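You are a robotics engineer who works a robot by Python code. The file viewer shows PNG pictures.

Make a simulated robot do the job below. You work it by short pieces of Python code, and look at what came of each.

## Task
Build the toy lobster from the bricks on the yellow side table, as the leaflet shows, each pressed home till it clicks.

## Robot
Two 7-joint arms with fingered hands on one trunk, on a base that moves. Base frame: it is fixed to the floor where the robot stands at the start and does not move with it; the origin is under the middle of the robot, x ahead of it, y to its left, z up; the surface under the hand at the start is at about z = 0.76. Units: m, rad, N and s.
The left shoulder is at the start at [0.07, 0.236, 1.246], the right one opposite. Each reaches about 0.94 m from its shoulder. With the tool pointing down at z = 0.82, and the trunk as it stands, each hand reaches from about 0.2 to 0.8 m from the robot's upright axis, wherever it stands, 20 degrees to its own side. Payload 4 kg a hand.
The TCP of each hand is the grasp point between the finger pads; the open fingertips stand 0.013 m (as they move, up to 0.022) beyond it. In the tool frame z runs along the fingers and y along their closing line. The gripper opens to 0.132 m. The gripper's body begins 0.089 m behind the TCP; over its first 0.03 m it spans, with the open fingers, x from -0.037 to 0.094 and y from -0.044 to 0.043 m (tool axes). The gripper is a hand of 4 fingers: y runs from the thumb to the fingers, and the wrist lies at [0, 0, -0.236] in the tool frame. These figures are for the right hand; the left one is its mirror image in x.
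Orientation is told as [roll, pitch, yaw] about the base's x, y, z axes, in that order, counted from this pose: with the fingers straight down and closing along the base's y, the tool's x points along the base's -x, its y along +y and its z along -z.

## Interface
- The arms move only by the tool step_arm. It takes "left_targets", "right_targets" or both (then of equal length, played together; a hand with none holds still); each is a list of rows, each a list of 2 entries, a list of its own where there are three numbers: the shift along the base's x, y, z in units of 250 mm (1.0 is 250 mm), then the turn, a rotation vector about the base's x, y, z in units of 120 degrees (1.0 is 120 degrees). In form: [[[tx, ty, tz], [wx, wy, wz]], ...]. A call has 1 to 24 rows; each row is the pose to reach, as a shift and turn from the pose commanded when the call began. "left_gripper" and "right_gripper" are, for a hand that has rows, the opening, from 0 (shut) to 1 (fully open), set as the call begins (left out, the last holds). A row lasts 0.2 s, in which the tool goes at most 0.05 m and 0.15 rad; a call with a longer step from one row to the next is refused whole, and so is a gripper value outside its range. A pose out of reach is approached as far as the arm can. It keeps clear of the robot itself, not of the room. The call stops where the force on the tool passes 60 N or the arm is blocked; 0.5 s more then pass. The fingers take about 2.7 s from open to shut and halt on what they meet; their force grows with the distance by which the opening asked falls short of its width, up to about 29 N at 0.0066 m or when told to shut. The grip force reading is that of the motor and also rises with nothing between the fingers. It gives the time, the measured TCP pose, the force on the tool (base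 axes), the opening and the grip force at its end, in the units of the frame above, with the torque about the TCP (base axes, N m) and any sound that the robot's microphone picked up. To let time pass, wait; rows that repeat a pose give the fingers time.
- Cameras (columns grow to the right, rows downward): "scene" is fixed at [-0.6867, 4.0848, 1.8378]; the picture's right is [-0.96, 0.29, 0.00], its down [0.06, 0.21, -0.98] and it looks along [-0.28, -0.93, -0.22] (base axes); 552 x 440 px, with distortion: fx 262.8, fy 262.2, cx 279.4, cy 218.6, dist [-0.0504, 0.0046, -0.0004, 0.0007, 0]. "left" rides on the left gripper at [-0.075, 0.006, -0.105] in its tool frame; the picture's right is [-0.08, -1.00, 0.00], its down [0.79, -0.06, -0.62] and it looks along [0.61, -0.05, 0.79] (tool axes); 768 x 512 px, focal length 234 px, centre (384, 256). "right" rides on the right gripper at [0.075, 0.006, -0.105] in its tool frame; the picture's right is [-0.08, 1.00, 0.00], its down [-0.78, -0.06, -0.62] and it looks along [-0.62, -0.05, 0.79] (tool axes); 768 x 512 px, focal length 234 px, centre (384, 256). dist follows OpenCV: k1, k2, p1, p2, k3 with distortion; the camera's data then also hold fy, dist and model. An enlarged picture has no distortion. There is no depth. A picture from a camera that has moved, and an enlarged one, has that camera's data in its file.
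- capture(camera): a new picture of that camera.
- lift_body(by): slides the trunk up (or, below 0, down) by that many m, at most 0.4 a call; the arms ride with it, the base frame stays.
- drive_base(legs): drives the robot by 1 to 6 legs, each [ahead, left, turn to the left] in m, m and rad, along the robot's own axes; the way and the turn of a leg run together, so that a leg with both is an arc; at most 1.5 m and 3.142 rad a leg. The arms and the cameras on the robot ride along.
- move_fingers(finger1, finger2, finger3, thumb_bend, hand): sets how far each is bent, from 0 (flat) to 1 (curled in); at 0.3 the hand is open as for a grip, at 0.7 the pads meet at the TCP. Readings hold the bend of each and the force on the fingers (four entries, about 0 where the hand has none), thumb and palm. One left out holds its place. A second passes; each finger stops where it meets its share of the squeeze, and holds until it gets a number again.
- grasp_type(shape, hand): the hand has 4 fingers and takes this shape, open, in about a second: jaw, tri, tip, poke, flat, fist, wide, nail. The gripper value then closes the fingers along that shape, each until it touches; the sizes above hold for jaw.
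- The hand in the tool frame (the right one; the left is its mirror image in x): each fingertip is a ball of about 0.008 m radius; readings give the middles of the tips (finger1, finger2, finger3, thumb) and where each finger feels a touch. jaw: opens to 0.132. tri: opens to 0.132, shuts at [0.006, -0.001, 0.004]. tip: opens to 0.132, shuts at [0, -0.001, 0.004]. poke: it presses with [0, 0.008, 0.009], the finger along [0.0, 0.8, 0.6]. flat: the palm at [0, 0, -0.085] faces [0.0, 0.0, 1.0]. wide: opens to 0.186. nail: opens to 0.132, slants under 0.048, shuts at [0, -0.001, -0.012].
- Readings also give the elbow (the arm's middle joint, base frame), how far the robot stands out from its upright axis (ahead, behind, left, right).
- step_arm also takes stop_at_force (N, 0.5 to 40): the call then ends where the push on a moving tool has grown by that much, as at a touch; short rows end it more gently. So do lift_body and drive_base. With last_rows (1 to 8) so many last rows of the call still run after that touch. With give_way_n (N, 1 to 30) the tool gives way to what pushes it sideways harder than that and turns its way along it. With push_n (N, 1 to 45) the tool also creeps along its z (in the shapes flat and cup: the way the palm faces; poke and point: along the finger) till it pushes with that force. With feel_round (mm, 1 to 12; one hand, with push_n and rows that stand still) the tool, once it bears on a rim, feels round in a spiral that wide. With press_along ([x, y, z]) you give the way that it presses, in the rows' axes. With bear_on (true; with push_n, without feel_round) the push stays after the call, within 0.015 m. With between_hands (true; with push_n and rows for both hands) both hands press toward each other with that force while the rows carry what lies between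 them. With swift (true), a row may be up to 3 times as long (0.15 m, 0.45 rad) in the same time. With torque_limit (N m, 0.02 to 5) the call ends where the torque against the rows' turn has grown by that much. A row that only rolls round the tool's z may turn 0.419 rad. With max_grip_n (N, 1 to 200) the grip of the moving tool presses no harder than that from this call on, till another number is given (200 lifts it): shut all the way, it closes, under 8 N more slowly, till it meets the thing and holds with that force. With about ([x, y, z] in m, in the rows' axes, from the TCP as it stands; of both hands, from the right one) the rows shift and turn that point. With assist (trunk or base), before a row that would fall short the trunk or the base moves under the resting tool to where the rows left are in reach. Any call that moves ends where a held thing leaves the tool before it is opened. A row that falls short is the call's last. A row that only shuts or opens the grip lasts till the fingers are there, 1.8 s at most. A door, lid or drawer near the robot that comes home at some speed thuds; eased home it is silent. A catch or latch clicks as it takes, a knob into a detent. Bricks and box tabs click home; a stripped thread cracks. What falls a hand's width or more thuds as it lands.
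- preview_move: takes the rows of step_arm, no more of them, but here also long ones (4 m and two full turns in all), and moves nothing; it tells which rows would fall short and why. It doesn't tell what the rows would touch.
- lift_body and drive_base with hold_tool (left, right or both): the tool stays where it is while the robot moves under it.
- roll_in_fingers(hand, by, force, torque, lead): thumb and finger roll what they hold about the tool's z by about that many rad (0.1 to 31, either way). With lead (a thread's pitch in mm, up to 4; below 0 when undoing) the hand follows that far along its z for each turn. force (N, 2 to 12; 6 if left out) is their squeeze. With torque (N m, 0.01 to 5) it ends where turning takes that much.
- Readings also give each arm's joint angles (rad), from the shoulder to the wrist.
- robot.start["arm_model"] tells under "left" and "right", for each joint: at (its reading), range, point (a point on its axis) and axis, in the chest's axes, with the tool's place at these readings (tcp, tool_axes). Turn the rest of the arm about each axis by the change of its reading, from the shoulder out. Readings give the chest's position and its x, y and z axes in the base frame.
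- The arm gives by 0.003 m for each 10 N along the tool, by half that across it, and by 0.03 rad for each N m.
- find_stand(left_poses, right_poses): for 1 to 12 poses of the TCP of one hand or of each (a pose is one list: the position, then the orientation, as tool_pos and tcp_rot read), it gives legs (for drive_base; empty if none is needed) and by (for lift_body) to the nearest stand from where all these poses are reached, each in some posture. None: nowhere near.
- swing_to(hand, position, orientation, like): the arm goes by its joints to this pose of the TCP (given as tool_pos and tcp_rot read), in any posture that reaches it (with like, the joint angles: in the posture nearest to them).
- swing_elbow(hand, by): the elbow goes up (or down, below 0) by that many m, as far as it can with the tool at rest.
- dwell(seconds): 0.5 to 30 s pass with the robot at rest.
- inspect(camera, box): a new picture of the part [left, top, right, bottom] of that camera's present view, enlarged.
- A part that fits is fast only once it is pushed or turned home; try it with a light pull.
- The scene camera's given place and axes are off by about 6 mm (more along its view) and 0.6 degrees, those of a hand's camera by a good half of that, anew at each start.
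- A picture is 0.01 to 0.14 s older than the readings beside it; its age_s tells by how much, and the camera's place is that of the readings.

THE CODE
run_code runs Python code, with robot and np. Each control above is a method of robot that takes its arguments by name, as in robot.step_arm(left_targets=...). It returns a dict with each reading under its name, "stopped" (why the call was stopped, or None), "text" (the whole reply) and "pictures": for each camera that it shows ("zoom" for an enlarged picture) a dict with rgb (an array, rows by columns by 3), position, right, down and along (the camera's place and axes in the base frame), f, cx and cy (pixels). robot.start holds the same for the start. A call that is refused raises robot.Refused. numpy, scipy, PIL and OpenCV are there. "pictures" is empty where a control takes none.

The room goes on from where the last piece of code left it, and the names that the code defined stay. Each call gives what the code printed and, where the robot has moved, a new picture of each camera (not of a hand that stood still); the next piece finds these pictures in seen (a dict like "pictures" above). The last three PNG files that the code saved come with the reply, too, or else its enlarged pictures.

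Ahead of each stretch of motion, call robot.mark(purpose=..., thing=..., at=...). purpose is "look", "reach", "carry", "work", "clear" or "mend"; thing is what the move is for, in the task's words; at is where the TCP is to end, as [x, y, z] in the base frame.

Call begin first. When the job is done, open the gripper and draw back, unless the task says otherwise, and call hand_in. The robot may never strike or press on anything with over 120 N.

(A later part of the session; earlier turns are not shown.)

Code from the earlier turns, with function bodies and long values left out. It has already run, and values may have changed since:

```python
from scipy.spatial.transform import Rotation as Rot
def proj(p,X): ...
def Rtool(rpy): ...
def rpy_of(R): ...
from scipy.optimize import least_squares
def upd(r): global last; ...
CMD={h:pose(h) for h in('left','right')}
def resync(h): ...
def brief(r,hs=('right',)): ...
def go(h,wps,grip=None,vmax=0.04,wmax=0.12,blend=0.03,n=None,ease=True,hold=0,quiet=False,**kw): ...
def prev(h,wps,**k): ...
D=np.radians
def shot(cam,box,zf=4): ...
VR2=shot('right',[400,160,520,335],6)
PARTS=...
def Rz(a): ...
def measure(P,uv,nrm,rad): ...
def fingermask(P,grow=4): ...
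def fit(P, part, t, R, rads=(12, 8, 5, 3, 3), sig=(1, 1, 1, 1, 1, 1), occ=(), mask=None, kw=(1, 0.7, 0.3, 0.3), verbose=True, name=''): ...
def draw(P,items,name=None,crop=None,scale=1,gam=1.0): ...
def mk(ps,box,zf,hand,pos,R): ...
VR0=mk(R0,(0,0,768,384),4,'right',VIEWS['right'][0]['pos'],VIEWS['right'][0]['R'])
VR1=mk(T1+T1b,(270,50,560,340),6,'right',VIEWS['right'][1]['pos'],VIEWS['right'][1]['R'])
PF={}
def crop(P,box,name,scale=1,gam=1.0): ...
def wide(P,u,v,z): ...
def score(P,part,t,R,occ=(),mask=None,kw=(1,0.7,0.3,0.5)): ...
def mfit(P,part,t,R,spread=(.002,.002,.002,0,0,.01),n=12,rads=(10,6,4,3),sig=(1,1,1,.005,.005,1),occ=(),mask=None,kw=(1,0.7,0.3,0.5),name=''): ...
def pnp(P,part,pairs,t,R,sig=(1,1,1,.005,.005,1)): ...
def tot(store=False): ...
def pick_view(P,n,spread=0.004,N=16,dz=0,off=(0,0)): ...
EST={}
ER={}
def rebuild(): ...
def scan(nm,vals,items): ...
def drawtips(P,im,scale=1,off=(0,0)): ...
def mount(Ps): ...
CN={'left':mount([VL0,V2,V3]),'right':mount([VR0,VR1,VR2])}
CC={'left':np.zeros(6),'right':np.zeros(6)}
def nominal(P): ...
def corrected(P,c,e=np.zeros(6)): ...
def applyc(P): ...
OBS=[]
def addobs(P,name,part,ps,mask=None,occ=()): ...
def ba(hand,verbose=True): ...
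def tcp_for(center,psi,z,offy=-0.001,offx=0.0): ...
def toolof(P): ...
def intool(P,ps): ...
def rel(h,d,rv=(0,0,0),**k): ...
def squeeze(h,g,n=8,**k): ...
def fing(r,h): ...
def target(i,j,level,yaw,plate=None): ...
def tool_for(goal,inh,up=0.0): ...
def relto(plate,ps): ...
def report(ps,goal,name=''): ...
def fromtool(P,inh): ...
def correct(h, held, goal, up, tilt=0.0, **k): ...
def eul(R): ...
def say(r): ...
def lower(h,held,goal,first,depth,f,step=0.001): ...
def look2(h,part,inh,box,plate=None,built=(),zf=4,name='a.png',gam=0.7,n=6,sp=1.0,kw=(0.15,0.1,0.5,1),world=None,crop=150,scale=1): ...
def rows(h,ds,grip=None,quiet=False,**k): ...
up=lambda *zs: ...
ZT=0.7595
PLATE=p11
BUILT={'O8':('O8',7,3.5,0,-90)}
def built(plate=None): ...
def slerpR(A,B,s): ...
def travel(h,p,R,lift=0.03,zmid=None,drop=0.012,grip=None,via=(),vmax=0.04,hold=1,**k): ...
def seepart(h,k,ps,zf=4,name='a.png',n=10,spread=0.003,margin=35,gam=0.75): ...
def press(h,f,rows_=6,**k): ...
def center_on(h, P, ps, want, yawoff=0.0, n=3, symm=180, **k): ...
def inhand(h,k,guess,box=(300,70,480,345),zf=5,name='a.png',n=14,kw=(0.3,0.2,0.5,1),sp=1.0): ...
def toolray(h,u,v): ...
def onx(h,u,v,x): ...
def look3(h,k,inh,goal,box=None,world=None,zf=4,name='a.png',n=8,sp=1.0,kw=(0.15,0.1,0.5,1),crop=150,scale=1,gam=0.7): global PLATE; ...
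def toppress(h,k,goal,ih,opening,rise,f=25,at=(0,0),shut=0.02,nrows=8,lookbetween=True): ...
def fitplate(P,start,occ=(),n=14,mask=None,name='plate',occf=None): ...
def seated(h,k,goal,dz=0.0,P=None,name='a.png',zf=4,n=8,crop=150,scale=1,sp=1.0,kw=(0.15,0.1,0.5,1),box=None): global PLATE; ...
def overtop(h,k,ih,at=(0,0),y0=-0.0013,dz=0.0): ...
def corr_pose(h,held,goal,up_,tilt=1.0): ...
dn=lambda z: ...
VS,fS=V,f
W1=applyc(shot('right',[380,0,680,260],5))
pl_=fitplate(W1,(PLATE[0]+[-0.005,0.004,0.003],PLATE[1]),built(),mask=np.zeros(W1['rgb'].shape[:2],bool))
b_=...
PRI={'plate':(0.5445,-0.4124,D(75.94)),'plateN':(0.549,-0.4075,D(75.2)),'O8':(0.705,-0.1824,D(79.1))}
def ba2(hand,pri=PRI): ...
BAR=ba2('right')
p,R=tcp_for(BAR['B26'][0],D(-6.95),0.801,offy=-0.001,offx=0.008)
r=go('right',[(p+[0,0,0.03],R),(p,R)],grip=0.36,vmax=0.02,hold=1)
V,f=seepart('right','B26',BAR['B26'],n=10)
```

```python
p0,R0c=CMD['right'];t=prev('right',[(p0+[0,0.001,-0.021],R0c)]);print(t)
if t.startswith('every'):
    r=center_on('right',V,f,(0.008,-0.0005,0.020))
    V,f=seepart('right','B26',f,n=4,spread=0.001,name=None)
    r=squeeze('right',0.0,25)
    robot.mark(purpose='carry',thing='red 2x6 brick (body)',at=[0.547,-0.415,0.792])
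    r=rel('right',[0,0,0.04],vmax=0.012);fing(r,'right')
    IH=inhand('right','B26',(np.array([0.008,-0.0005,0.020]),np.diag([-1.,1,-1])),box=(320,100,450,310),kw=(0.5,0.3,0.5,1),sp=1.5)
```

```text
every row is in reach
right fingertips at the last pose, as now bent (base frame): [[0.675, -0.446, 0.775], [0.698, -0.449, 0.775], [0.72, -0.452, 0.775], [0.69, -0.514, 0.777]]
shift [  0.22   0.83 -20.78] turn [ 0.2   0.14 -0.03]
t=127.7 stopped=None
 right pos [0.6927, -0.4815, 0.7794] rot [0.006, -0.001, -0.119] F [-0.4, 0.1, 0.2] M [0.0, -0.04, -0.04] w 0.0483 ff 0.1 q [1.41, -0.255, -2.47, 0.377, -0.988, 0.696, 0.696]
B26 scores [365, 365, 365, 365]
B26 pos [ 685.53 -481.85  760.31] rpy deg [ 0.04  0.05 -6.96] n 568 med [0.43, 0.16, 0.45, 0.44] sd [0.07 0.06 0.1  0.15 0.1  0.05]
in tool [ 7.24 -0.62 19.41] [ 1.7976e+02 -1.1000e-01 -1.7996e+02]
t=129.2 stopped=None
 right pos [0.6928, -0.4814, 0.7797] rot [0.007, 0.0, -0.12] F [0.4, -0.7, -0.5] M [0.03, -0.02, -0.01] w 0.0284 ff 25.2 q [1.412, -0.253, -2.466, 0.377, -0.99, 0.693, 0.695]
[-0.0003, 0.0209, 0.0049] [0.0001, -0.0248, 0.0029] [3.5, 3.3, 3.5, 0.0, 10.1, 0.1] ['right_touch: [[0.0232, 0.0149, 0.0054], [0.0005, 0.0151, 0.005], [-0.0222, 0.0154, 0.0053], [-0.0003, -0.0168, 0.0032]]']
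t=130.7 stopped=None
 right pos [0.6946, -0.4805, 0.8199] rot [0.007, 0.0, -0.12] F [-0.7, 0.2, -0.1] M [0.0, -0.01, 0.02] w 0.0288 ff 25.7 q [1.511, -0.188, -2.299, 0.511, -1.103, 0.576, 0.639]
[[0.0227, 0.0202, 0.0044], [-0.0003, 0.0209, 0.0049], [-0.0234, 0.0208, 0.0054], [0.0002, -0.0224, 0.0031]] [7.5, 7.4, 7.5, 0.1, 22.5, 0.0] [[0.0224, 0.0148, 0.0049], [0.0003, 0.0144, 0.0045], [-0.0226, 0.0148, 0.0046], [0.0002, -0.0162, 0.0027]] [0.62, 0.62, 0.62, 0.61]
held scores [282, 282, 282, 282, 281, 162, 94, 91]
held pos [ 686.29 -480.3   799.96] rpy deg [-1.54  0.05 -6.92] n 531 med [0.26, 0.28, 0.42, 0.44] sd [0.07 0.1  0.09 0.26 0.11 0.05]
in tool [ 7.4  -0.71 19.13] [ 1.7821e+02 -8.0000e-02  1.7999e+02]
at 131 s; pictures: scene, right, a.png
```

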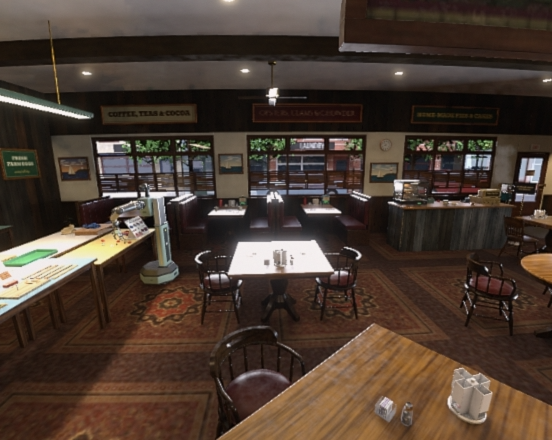

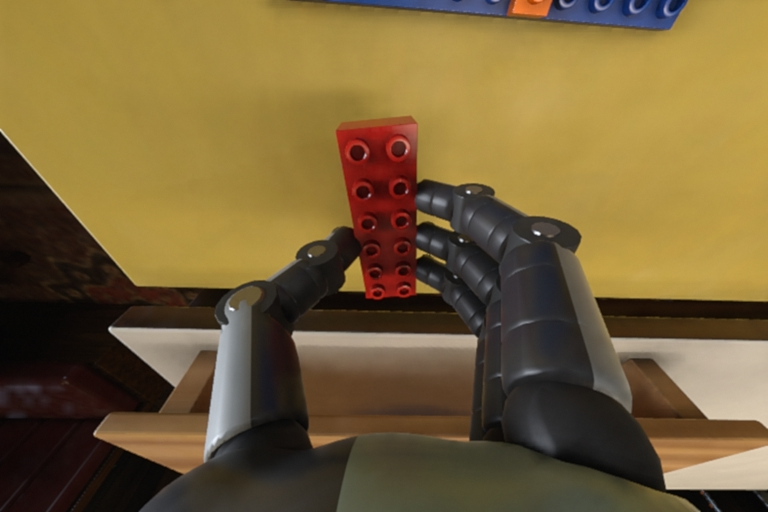

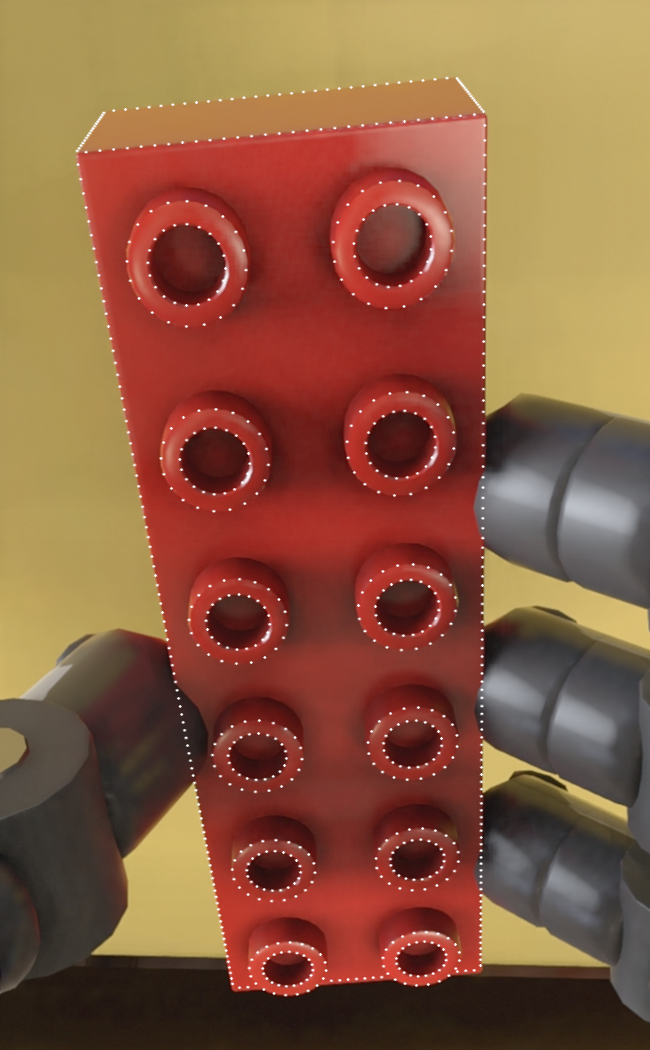

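```python
GOAL=(4.5,3.5,0.0064,0)
def shifted(G,du=0.0,dv=0.0): return G[0]+PLATE[1]@np.array([du,dv,0]),G[1]
PLATE=BAR['plateN']
p,R=tool_for(shifted(target(*GOAL),0.002),IH,0.023);print(p,rpy_of(R))
r=travel('right',p,R,lift=0.004,drop=0.012,vmax=0.03);fing(r,'right');print(r['right_elbow'])
hh,G,IH=look3('right','B26',IH,GOAL,kw=(0.5,0.3,0.5,1),sp=1,n=6)
```

```text
[ 0.54761232 -0.41431054  0.8145363 ] [ 0.03119682 -0.00139983  1.31160872]
t=134.5 stopped=None
 right pos [0.5478, -0.4132, 0.8142] rot [0.034, -0.005, 1.318] F [0.0, 0.5, -0.5] M [0.01, 0.02, 0.03] w 0.0288 ff 25.2 q [1.717, 0.105, -2.218, 1.529, -0.944, 0.201, -0.234]
[[0.0227, 0.0202, 0.0044], [-0.0003, 0.0209, 0.0049], [-0.0234, 0.0208, 0.0054], [0.0002, -0.0224, 0.0031]] [7.6, 7.5, 7.5, 0.0, 22.5, 0.0] [[0.0233, 0.0157, 0.0052], [0.0006, 0.0142, 0.005], [-0.0232, 0.0146, 0.0048], [0.0006, -0.0159, 0.0023]] [0.62, 0.62, 0.62, 0.61]
[0.3799, -0.587, 1.2828]
held scores [292, 292, 292, 292, 292, 151]
held pos [ 546.81 -421.98  794.99] rpy deg [-5.000e-02 -3.200e-01  7.539e+01] n 522 med [0.79, 0.62, 0.42, 0.33] sd [0.12 0.1  0.12 0.16 0.31 0.07]
plate scores [(630, 0.36), (629, 0.53)]
plate pos [ 550.19 -407.91  760.31] rpy deg [-7.000e-02  7.000e-02  7.516e+01] n 1172 med [0.98, None, 0.38, 0.33] sd [0.03 0.03 0.06 0.06 0.1  0.03]
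in tool [ 7.42 -0.7  19.09] [ 1.7805e+02 -7.0000e-02 -1.7995e+02]
 off in goal axes mm [ 1.48 -0.38 21.87] turn deg [ 0.02 -0.39  0.23] | world mm [ 0.73  1.37 21.86]
at 134 s; pictures: scene, right, a.png
```

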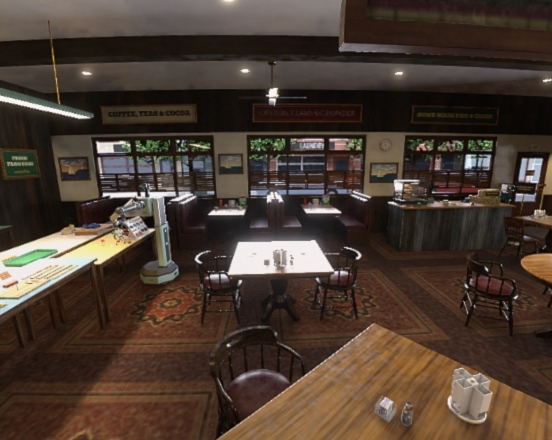

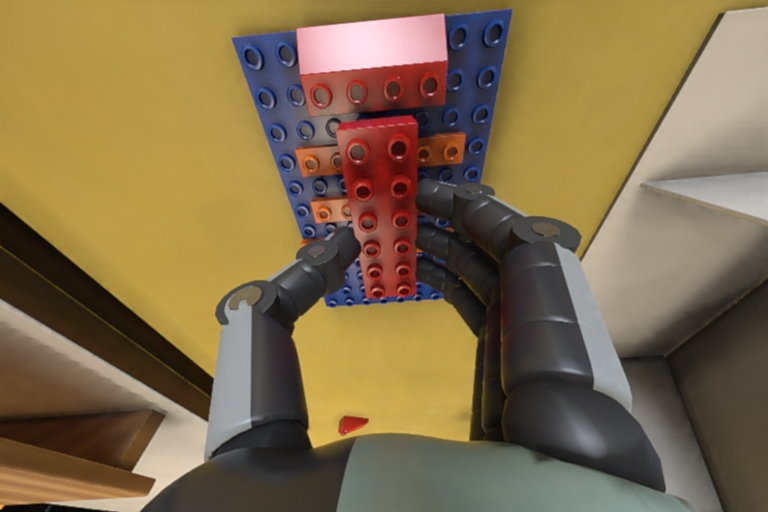

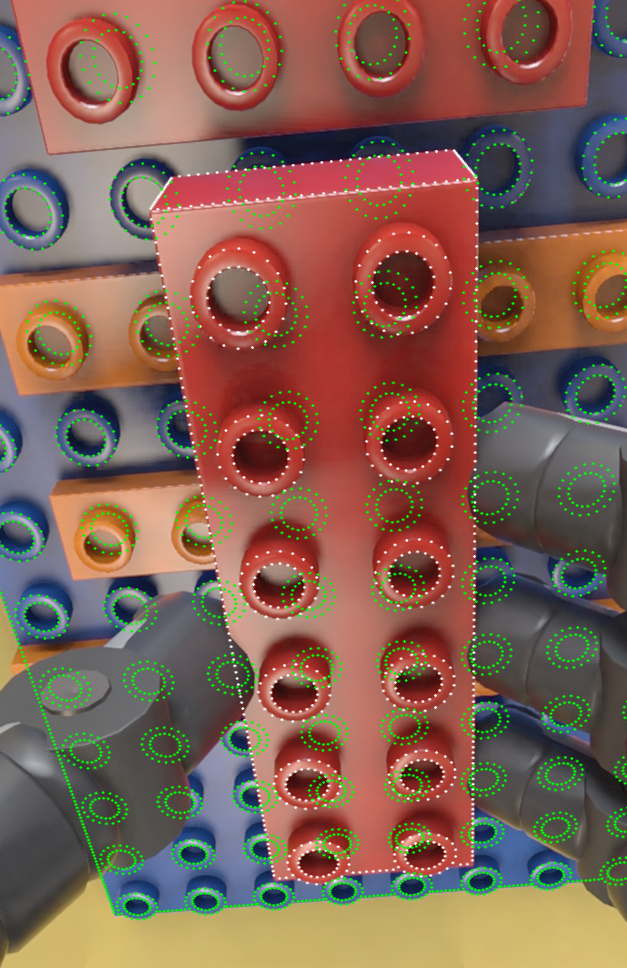

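```python
r=correct('right',hh,shifted(G,0.0010),0.007,tilt=0.7,n=3,hold=1)
hh,G,IH=look3('right','B26',IH,GOAL,kw=(0.5,0.3,0.5,1),sp=1,n=4,name=None)
t_,R_=relto(G,hh)
if np.abs(t_[:2]).max()<0.002 and abs(eul(R_)[2])<0.6:
    robot.mark(purpose='work',thing='red 2x6 brick (body)',at=[0.547,-0.415,0.792])
    r=lower('right',hh,G,0.006,-0.0015,4)
    hh,G,IH=look3('right','B26',IH,GOAL,kw=(0.5,0.3,0.5,1),sp=1,n=4)
```

```text
shift mm [ -0.42  -0.32 -14.9 ] turn deg [-0.27  0.06 -0.23]
t=135.4 stopped=None
 right pos [0.5473, -0.4159, 0.7982] rot [0.032, 0.004, 1.316] F [-0.2, -0.1, -0.2] M [0.01, 0.02, -0.03] w 0.0288 ff 25.2 q [1.688, 0.089, -2.232, 1.499, -0.937, 0.188, -0.241]
held scores [291, 291, 291, 96]
held pos [ 546.45 -424.12  779.09] rpy deg [7.000e-02 2.400e-01 7.518e+01] n 524 med [0.71, 0.5, 0.37, 0.35] sd [0.13 0.1  0.12 0.16 0.32 0.07]
plate scores [(698, 0.38), (360, 1.25)]
plate pos [ 550.36 -409.21  759.45] rpy deg [-2.0e-02  1.1e-01  7.5e+01] n 1261 med [1.11, None, 0.37, 0.37] sd [0.03 0.03 0.05 0.04 0.08 0.02]
in tool [ 7.39 -0.69 19.12] [ 1.7808e+02 -5.0000e-02 -1.7995e+02]
 off in goal axes mm [ 0.55 -0.09  6.81] turn deg [0.09 0.14 0.17] | world mm [0.23 0.52 6.81]
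shift [-0.21 -0.53 -0.81] rows 9
t=137.5 stopped=stopped in row 8 (right hand): the force on the tool changed by as much as was asked; the commanded pose now lies on the row's line, as far along as the tool got
 right pos [0.5468, -0.4155, 0.7972] rot [0.034, 0.005, 1.307] F [0.1, 0.0, -0.7] M [-0.01, -0.02, 0.01] w 0.0288 ff 25.2 q [1.679, 0.087, -2.232, 1.491, -0.937, 0.185, -0.237]
[[0.0227, 0.0202, 0.0044], [-0.0003, 0.0209, 0.0049], [-0.0234, 0.0208, 0.0054], [0.0002, -0.0224, 0.0031]] [7.2, 7.3, 7.4, 0.1, 22.2, 0.1] [[0.023, 0.0146, 0.0044], [-0.0004, 0.0148, 0.005], [-0.0227, 0.0144, 0.005], [0.0002, -0.0174, 0.0034]] [0.63, 0.63, 0.63, 0.61]
held scores [290, 290, 290, 290]
held pos [ 546.29 -423.11  776.53] rpy deg [ 0.36  0.11 74.89] n 527 med [0.79, 0.31, 0.41, 0.36] sd [0.13 0.11 0.13 0.17 0.33 0.07]
plate scores [(706, 0.38), (360, 1.11)]
plate pos [ 550.49 -407.62  760.01] rpy deg [-1.100e-01  7.000e-02  7.499e+01] n 1282 med [1.14, None, 0.37, 0.39] sd [0.03 0.03 0.05 0.04 0.08 0.02]
in tool [ 7.34 -0.76 19.18] [1.7839e+02 7.0000e-02 1.7995e+02]
 off in goal axes mm [-0.07  0.01  3.7 ] turn deg [ 0.46  0.05 -0.1 ] | world mm [-0.03 -0.06  3.7 ]
at 137 s; pictures: scene, right, a.png
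```

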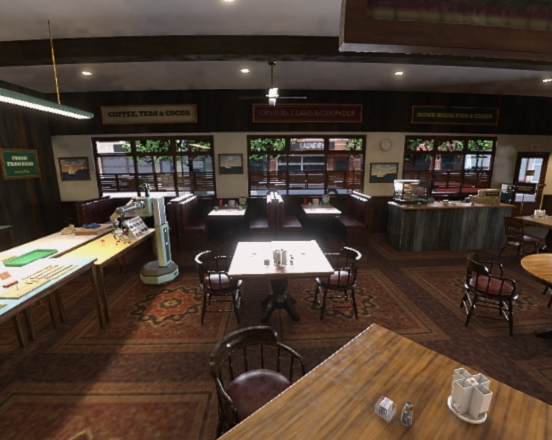

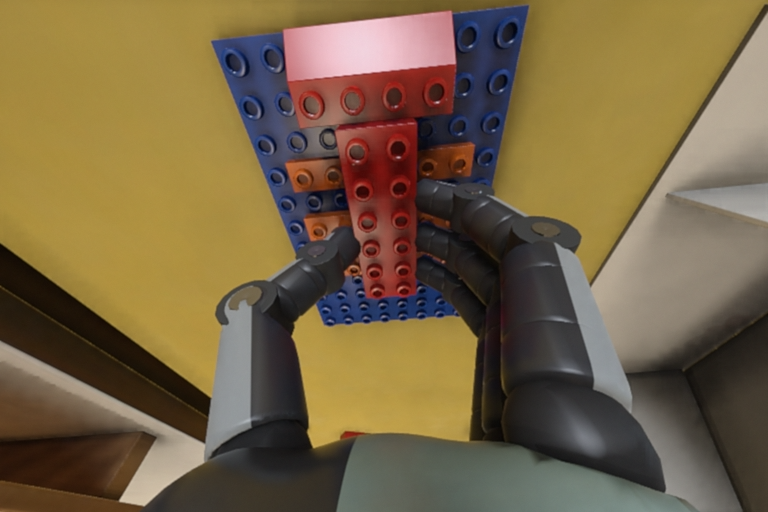

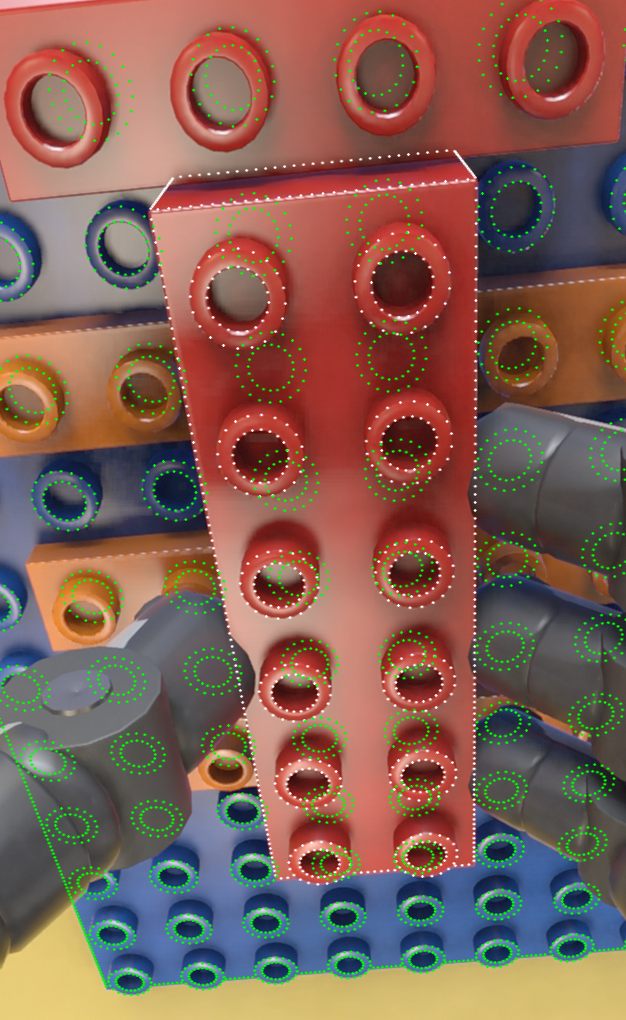

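```python
r=press('right',30,9,press_along=[0,0,-1])
hh,G,IH=seated('right','B26',GOAL,0.001,kw=(0.5,0.3,0.5,1),sp=1.5,n=10)
```

```text
t=139.6 stopped=None
 right pos [0.5483, -0.4158, 0.7902] rot [0.025, 0.004, 1.308] F [-4.6, -3.2, 28.5] M [0.0, -0.07, 0.07] w 0.0305 ff 25.1 q [1.663, 0.08, -2.236, 1.468, -0.932, 0.178, -0.248]
  mean F [-4.13, -2.31, 23.46]
  >> heard: click
[[0.0227, 0.0202, 0.0044], [-0.0003, 0.0209, 0.0049], [-0.0229, 0.0201, 0.0038], [0.0, -0.0228, 0.0025]] [9.7, 9.8, 10.2, 0.0, 32.0, 0.0] [[0.0232, 0.0158, 0.0035], [-0.0003, 0.0163, 0.0043], [-0.0227, 0.0162, 0.0045], [0.0006, -0.0185, 0.0051]] [0.62, 0.62, 0.62, 0.61]
plate scores [(721, 0.41), (721, 0.41)]
plate pos [ 550.14 -407.67  759.38] rpy deg [2.000e-02 6.000e-02 7.504e+01] n 1342 med [1.1, None, 0.38, 0.4] sd [0.03 0.02 0.05 0.04 0.07 0.02]
B26 scores [278, 278, 278, 278, 278, 198, 178, 150]
B26 pos [ 546.1  -423.08  772.05] rpy deg [4.000e-02 8.000e-02 7.503e+01] n 500 med [0.98, 0.43, 0.39, 0.36] sd [0.15 0.14 0.16 0.2  0.36 0.07]
in tool [ 7.56  0.3  17.69] [1.7845e+02 3.0000e-02 1.7990e+02]
 off in goal axes mm [ 0.06 -0.07 -0.15] turn deg [ 0.02  0.02 -0.02] | world mm [ 0.08  0.04 -0.15]
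at 140 s; pictures: scene, right, a.png
```

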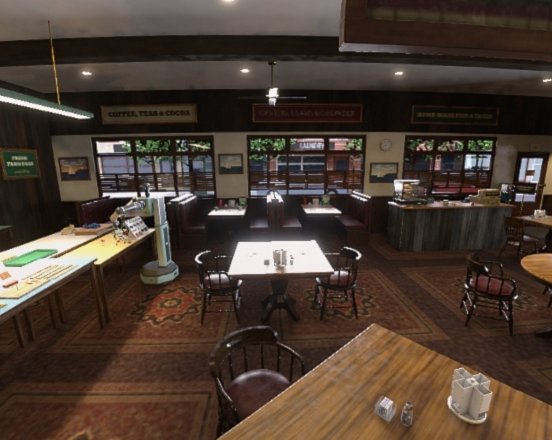

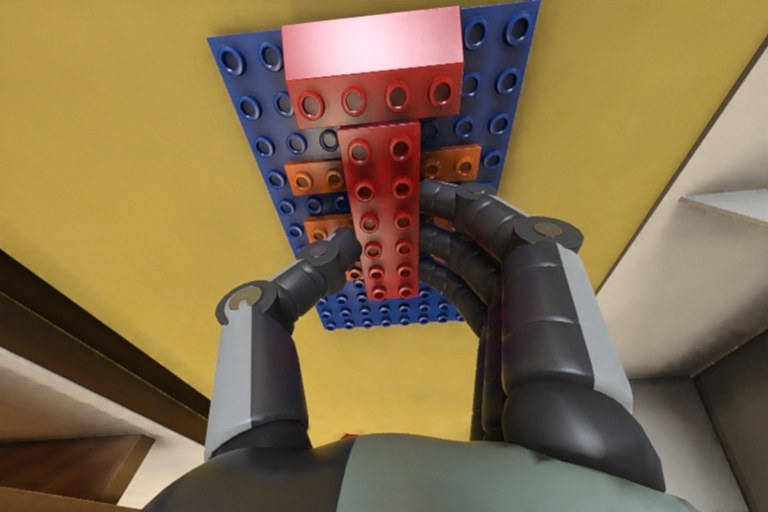

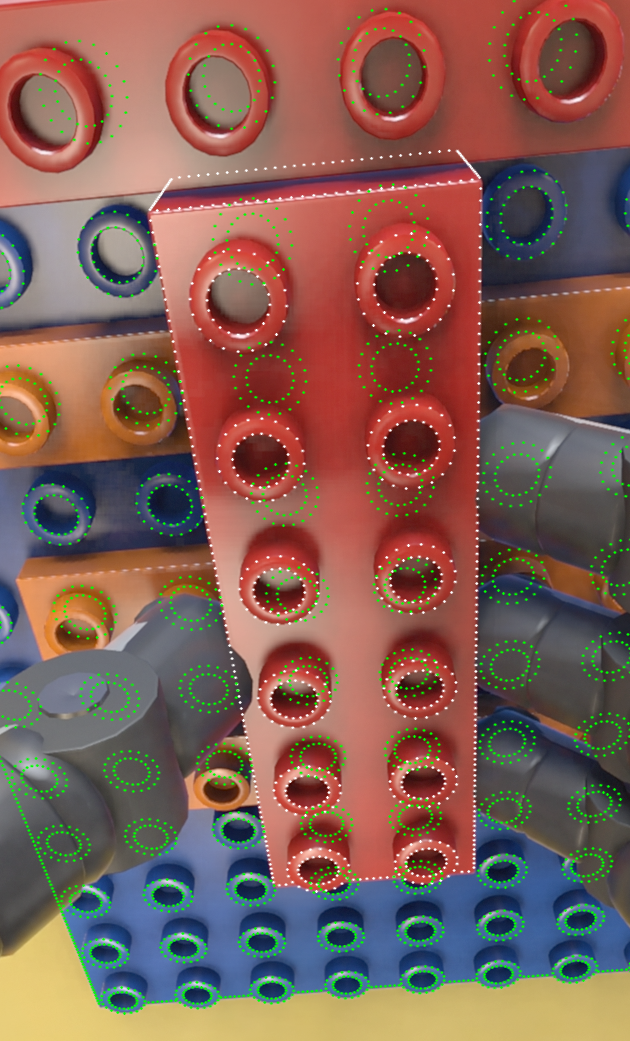

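```python
BUILT['B26']=('B26',4.5,3.5,0.0064,0)
robot.mark(purpose='clear',thing='red 2x6 brick (body)',at=[0.548,-0.416,0.83])
r=rows('right',up(7,9,10,14,28,45),grip=0.34)
resync('right')
applyc(VR1);applyc(VR2)
s1=mfit(VR2,PARTS['S23'],np.array([0.298,-0.516,ZT]),Rz(D(162)),spread=(.003,.003,0,0,0,.03),n=14,rads=(20,12,7,4),sig=(1,1,.0005,.002,.002,1),name='S23a')
EST['S23a']=s1
EST['S23b']=mfit(VR1,PARTS['S23'],np.array([0.745,-0.015,ZT]),Rz(D(136)),spread=(.004,.004,0,0,0,.03),n=16,rads=(20,12,7,4),sig=(1,1,.0005,.002,.002,1),name='S23b')
robot.mark(purpose='reach',thing='red 2x3 slope (claw)',at=[0.294,-0.514,0.764])
p0,R0c=CMD['right'];R1c=Rtool((0,0,D(110)))
w=[(np.array([0.53,-0.47,0.86]),slerpR(R0c,R1c,0.4)),(np.array([0.47,-0.57,0.86]),R1c)]
p,R=tcp_for(s1[0],D(162),0.797,offy=-0.001,offx=0.005);print(p)
print(prev('right',w+[(np.array([0.34,-0.57,0.83]),Rtool((0,0,D(150)))),(p,R),(p-[0,0,.035],R)]))
```

```text
t=142.0 stopped=None
 right pos [0.5471, -0.4145, 0.8222] rot [0.035, 0.005, 1.307] F [0.5, -0.1, 0.4] M [0.05, 0.06, 0.03] w 0.0455 ff 0.0 q [1.723, 0.11, -2.197, 1.536, -0.977, 0.202, -0.225]
[[0.0229, 0.0302, 0.0052], [-0.0003, 0.0293, 0.0045], [-0.0232, 0.0299, 0.0056], [-0.0001, -0.0321, 0.0031]] [0.0, 0.0, 0.0, 0.1, 0.1, 0.0] None [0.57, 0.57, 0.57, 0.56]
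S23a scores [135, 135, 135, 135, 135, 135, 90, 89]
S23a pos [ 306.22 -513.93  759.55] rpy deg [-2.0000e-02  1.0000e-02  1.6153e+02] n 229 med [0.25, 1.02, 0.45, 0.5] sd [0.22 0.22 0.48 0.11 0.11 0.45]
S23b scores [135, 135, 135, 134, 134, 134, 134, 134]
S23b pos [744.97 -17.12 759.  ] rpy deg [-0.0000e+00  1.0000e-02  1.3652e+02] n 204 med [0.36, 0.54, 0.78, 0.61] sd [0.67 0.53 0.49 0.11 0.11 0.94]
[ 0.30115316 -0.51334034  0.797     ]
every row is in reach
right fingertips at the last pose, as now bent (base frame): [[0.314, -0.549, 0.758], [0.292, -0.542, 0.758], [0.27, -0.535, 0.758], [0.311, -0.483, 0.76]]
at 142 s; pictures: scene, right
```

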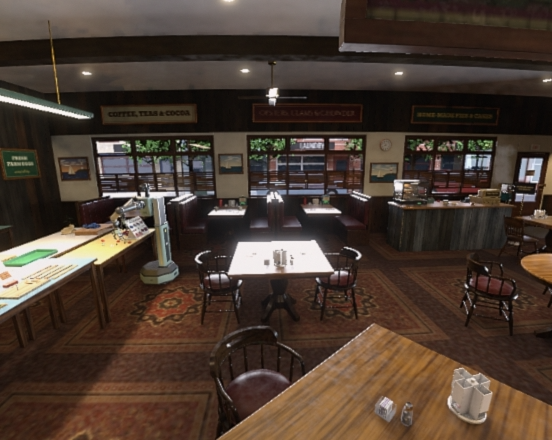

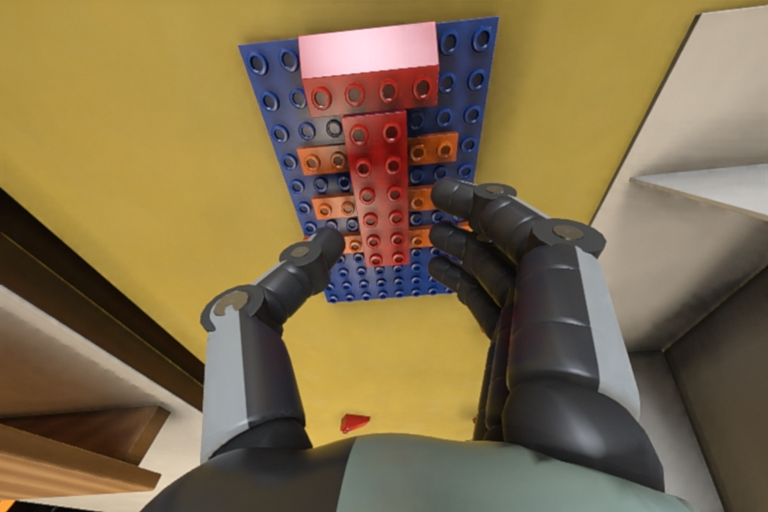

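```python
r=upd(robot.grasp_type(shape='nail',hand='right'))
r=go('right',w+[(np.array([0.35,-0.575,0.835]),Rtool((0,0,D(155)))),(p+[0,-0.008,0.012],R),(p,R)],grip=0.335,vmax=0.03,hold=1);fing(r,'right');print(r['right_elbow'])
V,f=seepart('right','S23',EST['S23a'],n=14);VA,fA=V,f
```

```text
t=147.0 stopped=None
 right pos [0.3012, -0.5132, 0.7985] rot [0.001, -0.006, 2.83] F [0.1, -0.1, -0.7] M [-0.01, -0.01, -0.04] w 0.0423 ff 0.0 q [1.564, 0.782, -2.169, 2.321, -1.11, -0.4, -1.73]
[[0.0227, 0.1023, -0.012], [0.0, 0.0298, -0.0105], [-0.0223, 0.1004, -0.0099], [-0.0003, -0.0317, -0.0124]] [0.1, 0.0, 0.0, 0.1, 0.1, 0.1] None [0.01, 0.6, 0.02, 0.42]
[0.2286, -0.7588, 1.2357]
S23 scores [148, 148, 148, 148, 148, 148, 148, 148]
S23 pos [ 306.54 -514.66  759.49] rpy deg [-6.0000e-02  5.0000e-02  1.6151e+02] n 201 med [0.36, 0.79, 0.56, 0.48] sd [0.13 0.09 0.29 0.16 0.14 0.21]
in tool [ 5.46 -0.14 38.11] [ 179.75   -0.34 -179.39]
at 147 s; pictures: scene, right, a.png
```

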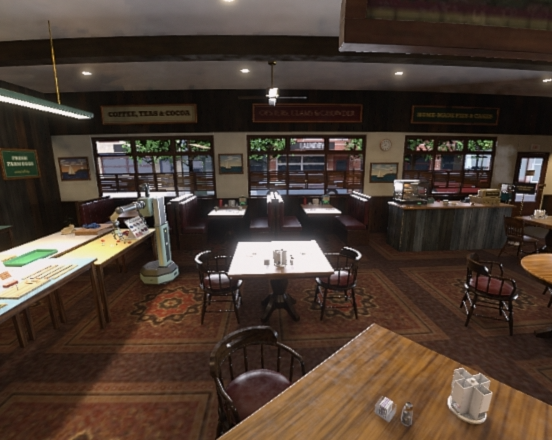

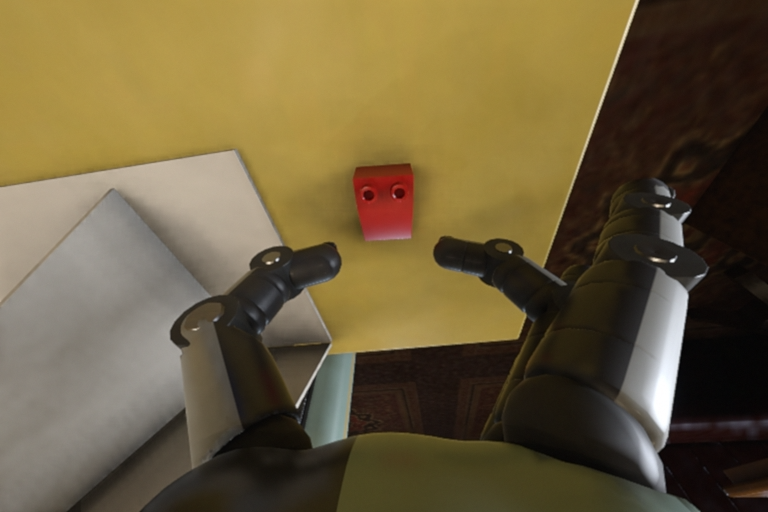

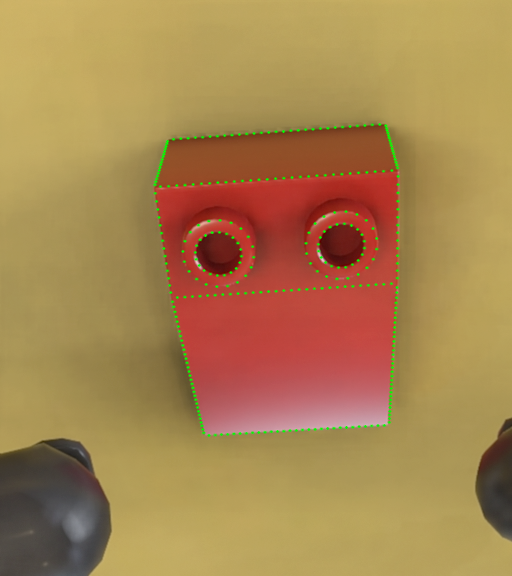

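```python
robot.mark(purpose='reach',thing='red 2x2 slope (head)',at=[0.518,0.081,0.7645])
V,f=seepart('left','S22',fS,n=6,spread=0.001,name=None)
r=center_on('left',V,f,(-0.002,-0.001,0.0045))
r=squeeze('left',0.0,15)
robot.mark(purpose='carry',thing='red 2x2 slope (head)',at=[0.562,-0.363,0.771])
r=rel('left',[0,0,0.035],vmax=0.012);fing(r,'left')
IH=inhand('left','S22',(np.array([-0.002,-0.002,0.005]),np.diag([-1.,1,-1])),box=(320,190,460,320),zf=6,kw=(1,0.5,0.5,1),sp=1.5,n=20)
```

```text
S22 scores [130, 130, 130, 130, 130, 130]
S22 pos [519.32  85.19 760.05] rpy deg [-2.000e-02  8.000e-02  5.704e+01] n 180 med [0.23, 0.34, 0.33, 0.42] sd [0.1  0.15 0.3  0.17 0.17 0.29]
in tool [-2.39  1.54 33.36] [-1.7976e+02  1.6000e-01  1.7993e+02]
shift [ -1.87   1.51 -28.88] turn [0.34 0.08 0.07]
t=148.1 stopped=None
 left pos [0.5152, 0.0834, 0.763] rot [0.001, -0.004, 0.997] F [-0.4, -0.3, 0.7] M [0.0, 0.0, 0.01] w 0.0424 ff 0.0 q [1.534, 1.457, -2.19, 2.077, -0.981, -0.311, -1.271]
t=149.6 stopped=None
 left pos [0.5152, 0.0833, 0.7633] rot [0.001, -0.002, 0.997] F [0.0, 0.7, 0.7] M [0.03, 0.03, -0.02] w 0.0268 ff 15.1 q [1.534, 1.457, -2.19, 2.077, -0.981, -0.311, -1.271]
[0.0001, 0.0199, -0.0121] [0.0004, -0.0242, -0.0138] [0.0, 11.8, 0.6, 0.0, 11.9, 0.0] ['left_touch: [-, [0.0, 0.0145, -0.0114], [0.0234, 0.0918, 0.0028], [0.0003, -0.0165, -0.0137]]']
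t=151.1 stopped=None
 left pos [0.5155, 0.0827, 0.7983] rot [0.001, -0.004, 0.997] F [0.1, -0.5, 0.5] M [-0.01, -0.05, -0.03] w 0.0258 ff 14.9 q [1.593, 1.518, -2.121, 2.15, -1.117, -0.284, -1.232]
[[-0.0231, 0.0837, 0.0003], [0.0001, 0.0199, -0.0121], [0.0231, 0.0782, 0.004], [0.0004, -0.0242, -0.0138]] [0.0, 12.7, 0.1, 0.0, 12.6, 0.0] [None, [-0.0004, 0.0151, -0.0109], None, [0.0, -0.0169, -0.0138]] [0.21, 0.69, 0.26, 0.5]
held scores [91, 91, 91, 91, 91, 90, 90, 89]
held pos [518.69  83.95 797.57] rpy deg [-0.4   0.85 56.99] n 157 med [0.36, 1.38, 0.62, 0.55] sd [0.11 0.14 0.16 0.45 0.48 0.37]
in tool [-1.44 -2.11  2.88] [179.69  -0.98 179.95]
at 151 s; pictures: scene, left, a.png
```

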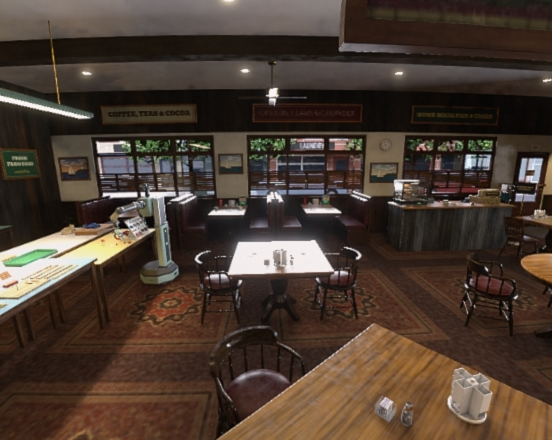

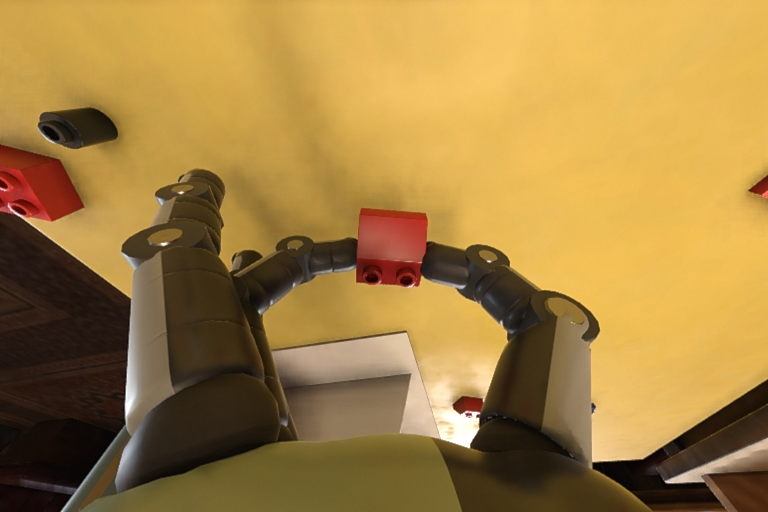

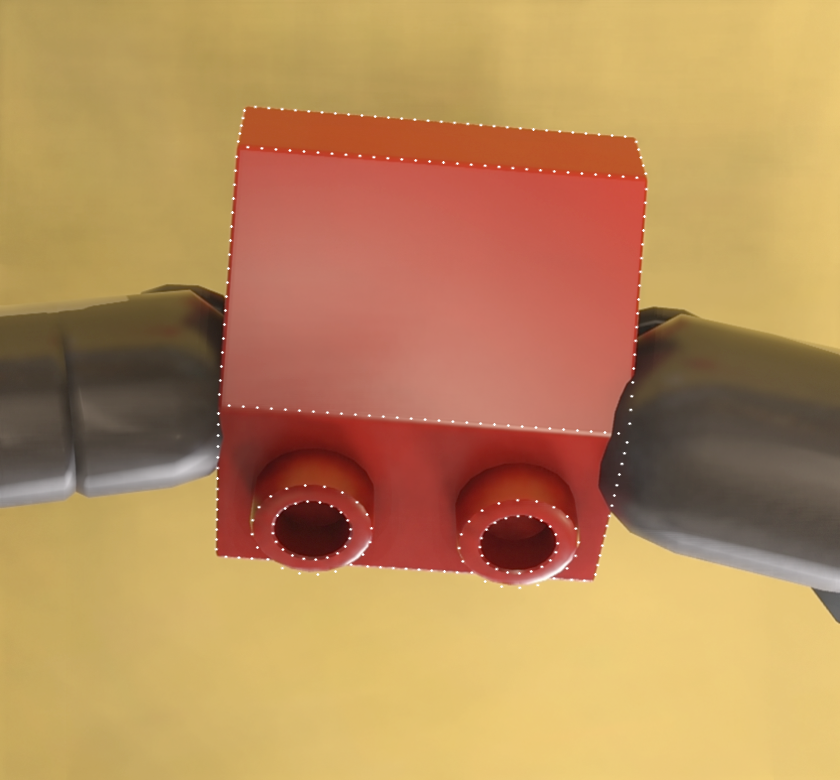

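```python
GOAL=(8.5,3.5,0,0)
p,R=tool_for(shifted(target(*GOAL),0.009),IH,0.018);print(p,rpy_of(R))
r=travel('left',p,R,lift=0.015,via=[(0.575,-0.03,0.835),(0.585,-0.25,0.83)],drop=0.02,vmax=0.04);fing(r,'left')
hh,G,IH=look3('left','S22',IH,GOAL,kw=(1,0.5,0.5,1),sp=1,n=8,zf=5)
```

```text
[ 0.56245446 -0.35348887  0.78658543] [ 0.00583355 -0.01592887  1.30876765]
t=155.1 stopped=None
 left pos [0.5629, -0.3529, 0.7851] rot [0.002, -0.016, 1.314] F [0.0, -0.7, 0.4] M [-0.01, 0.01, 0.02] w 0.0257 ff 15.3 q [1.436, 0.201, -1.874, 1.456, -1.243, -0.098, -0.22]
[[-0.0231, 0.0773, 0.0045], [0.0001, 0.0199, -0.0121], [0.0231, 0.0782, 0.004], [0.0004, -0.0242, -0.0138]] [0.0, 12.6, 0.0, 0.0, 12.7, 0.1] [None, [0.0001, 0.0135, -0.0108], None, [0.0003, -0.0169, -0.013]] [0.27, 0.69, 0.27, 0.5]
held scores [95, 95, 94, 89, 84, 83, 81, 81]
held pos [ 564.58 -350.49  785.45] rpy deg [-0.43 -0.37 75.46] n 158 med [0.44, 0.77, 0.89, 0.47] sd [0.15 0.16 0.19 0.51 0.58 0.43]
plate scores [(935, 0.5), (512, 0.96), (416, 1.19)]
plate pos [ 549.58 -406.3   760.28] rpy deg [-3.000e-02 -0.000e+00  7.523e+01] n 1717 med [1.0, None, 0.32, 0.51] sd [0.02 0.04 0.04 0.03 0.04 0.02]
in tool [-1.85 -2.29  2.87] [179.56  -0.51 179.82]
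 off in goal axes mm [ 9.79 -0.28 18.77] turn deg [-0.4  -0.37  0.23] | world mm [ 2.76  9.4  18.77]
at 155 s; pictures: scene, left, a.png
```

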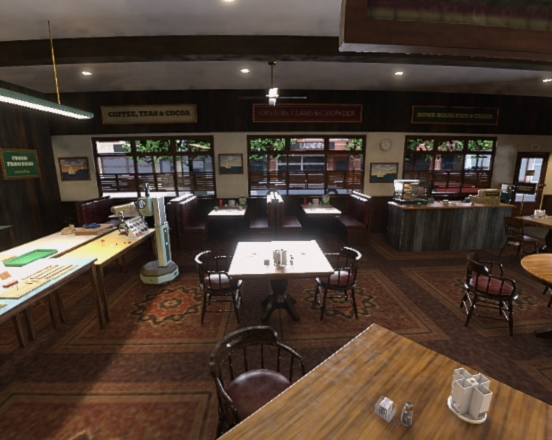

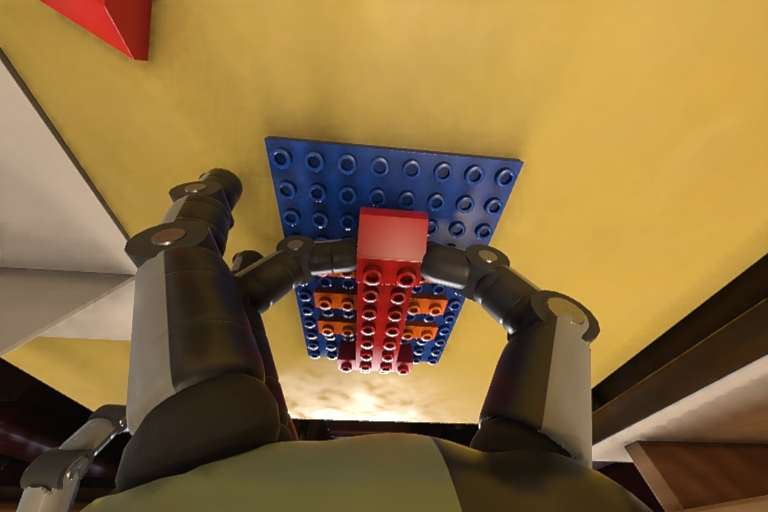

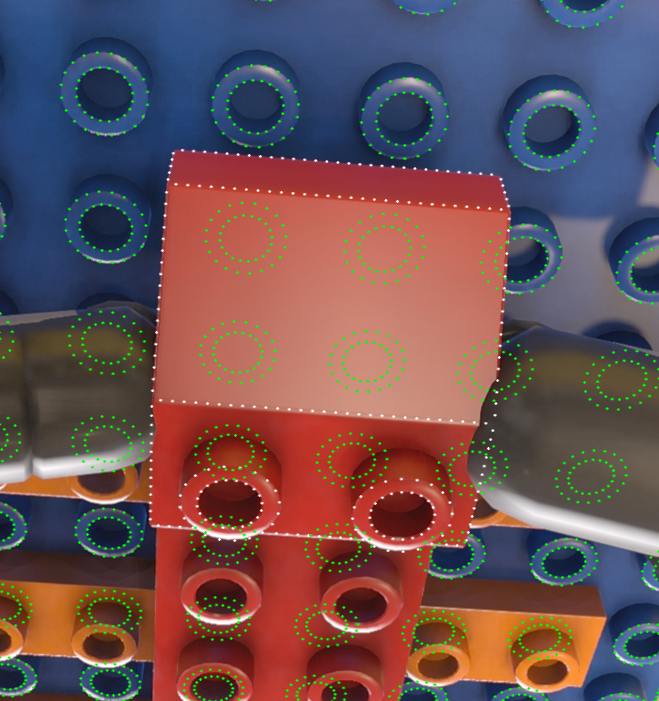

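```python
r=correct('left',hh,shifted(G,0.0012),0.0075,tilt=0.5,n=3,hold=1)
hh,G,IH=look3('left','S22',IH,GOAL,kw=(1,0.5,0.5,1),sp=1,n=8,zf=5,name=None)
t_,R_=relto(G,hh)
if np.abs(t_[:2]).max()<0.0022 and abs(eul(R_)[2])<1.0:
    robot.mark(purpose='work',thing='red 2x2 slope (head)',at=[0.560,-0.362,0.769])
    r=lower('left',hh,G,0.0065,-0.001,4)
    hh,G,IH=look3('left','S22',IH,GOAL,kw=(1,0.5,0.5,1),sp=1,n=8,zf=5)
```

```text
shift mm [ -2.45  -8.22 -11.26] turn deg [-0.13  0.24 -0.23]
t=156.1 stopped=None
 left pos [0.5613, -0.3605, 0.7753] rot [0.006, -0.011, 1.307] F [0.3, -0.1, 0.2] M [0.01, 0.01, -0.01] w 0.0257 ff 14.8 q [1.417, 0.175, -1.883, 1.412, -1.225, -0.099, -0.243]
held scores [104, 103, 101, 100, 100, 95, 92, 86]
held pos [ 563.52 -358.15  775.07] rpy deg [-0.11  0.64 74.89] n 157 med [0.27, 0.22, 0.93, 0.48] sd [0.15 0.15 0.18 0.48 0.57 0.42]
plate scores [(933, 0.46), (386, 1.24)]
plate pos [ 549.49 -406.43  760.52] rpy deg [ 8.000e-02 -6.000e-02  7.517e+01] n 1791 med [1.06, None, 0.33, 0.57] sd [0.02 0.03 0.03 0.03 0.04 0.02]
in tool [-1.83 -2.26  2.58] [179.64  -1.39 179.97]
 off in goal axes mm [ 2.28 -1.18  8.09] turn deg [-0.19  0.7  -0.28] | world mm [1.73 1.89 8.09]
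at 156 s; pictures: scene, left, 577_zoom.png, 578_zoom.png, 579_zoom.png
```

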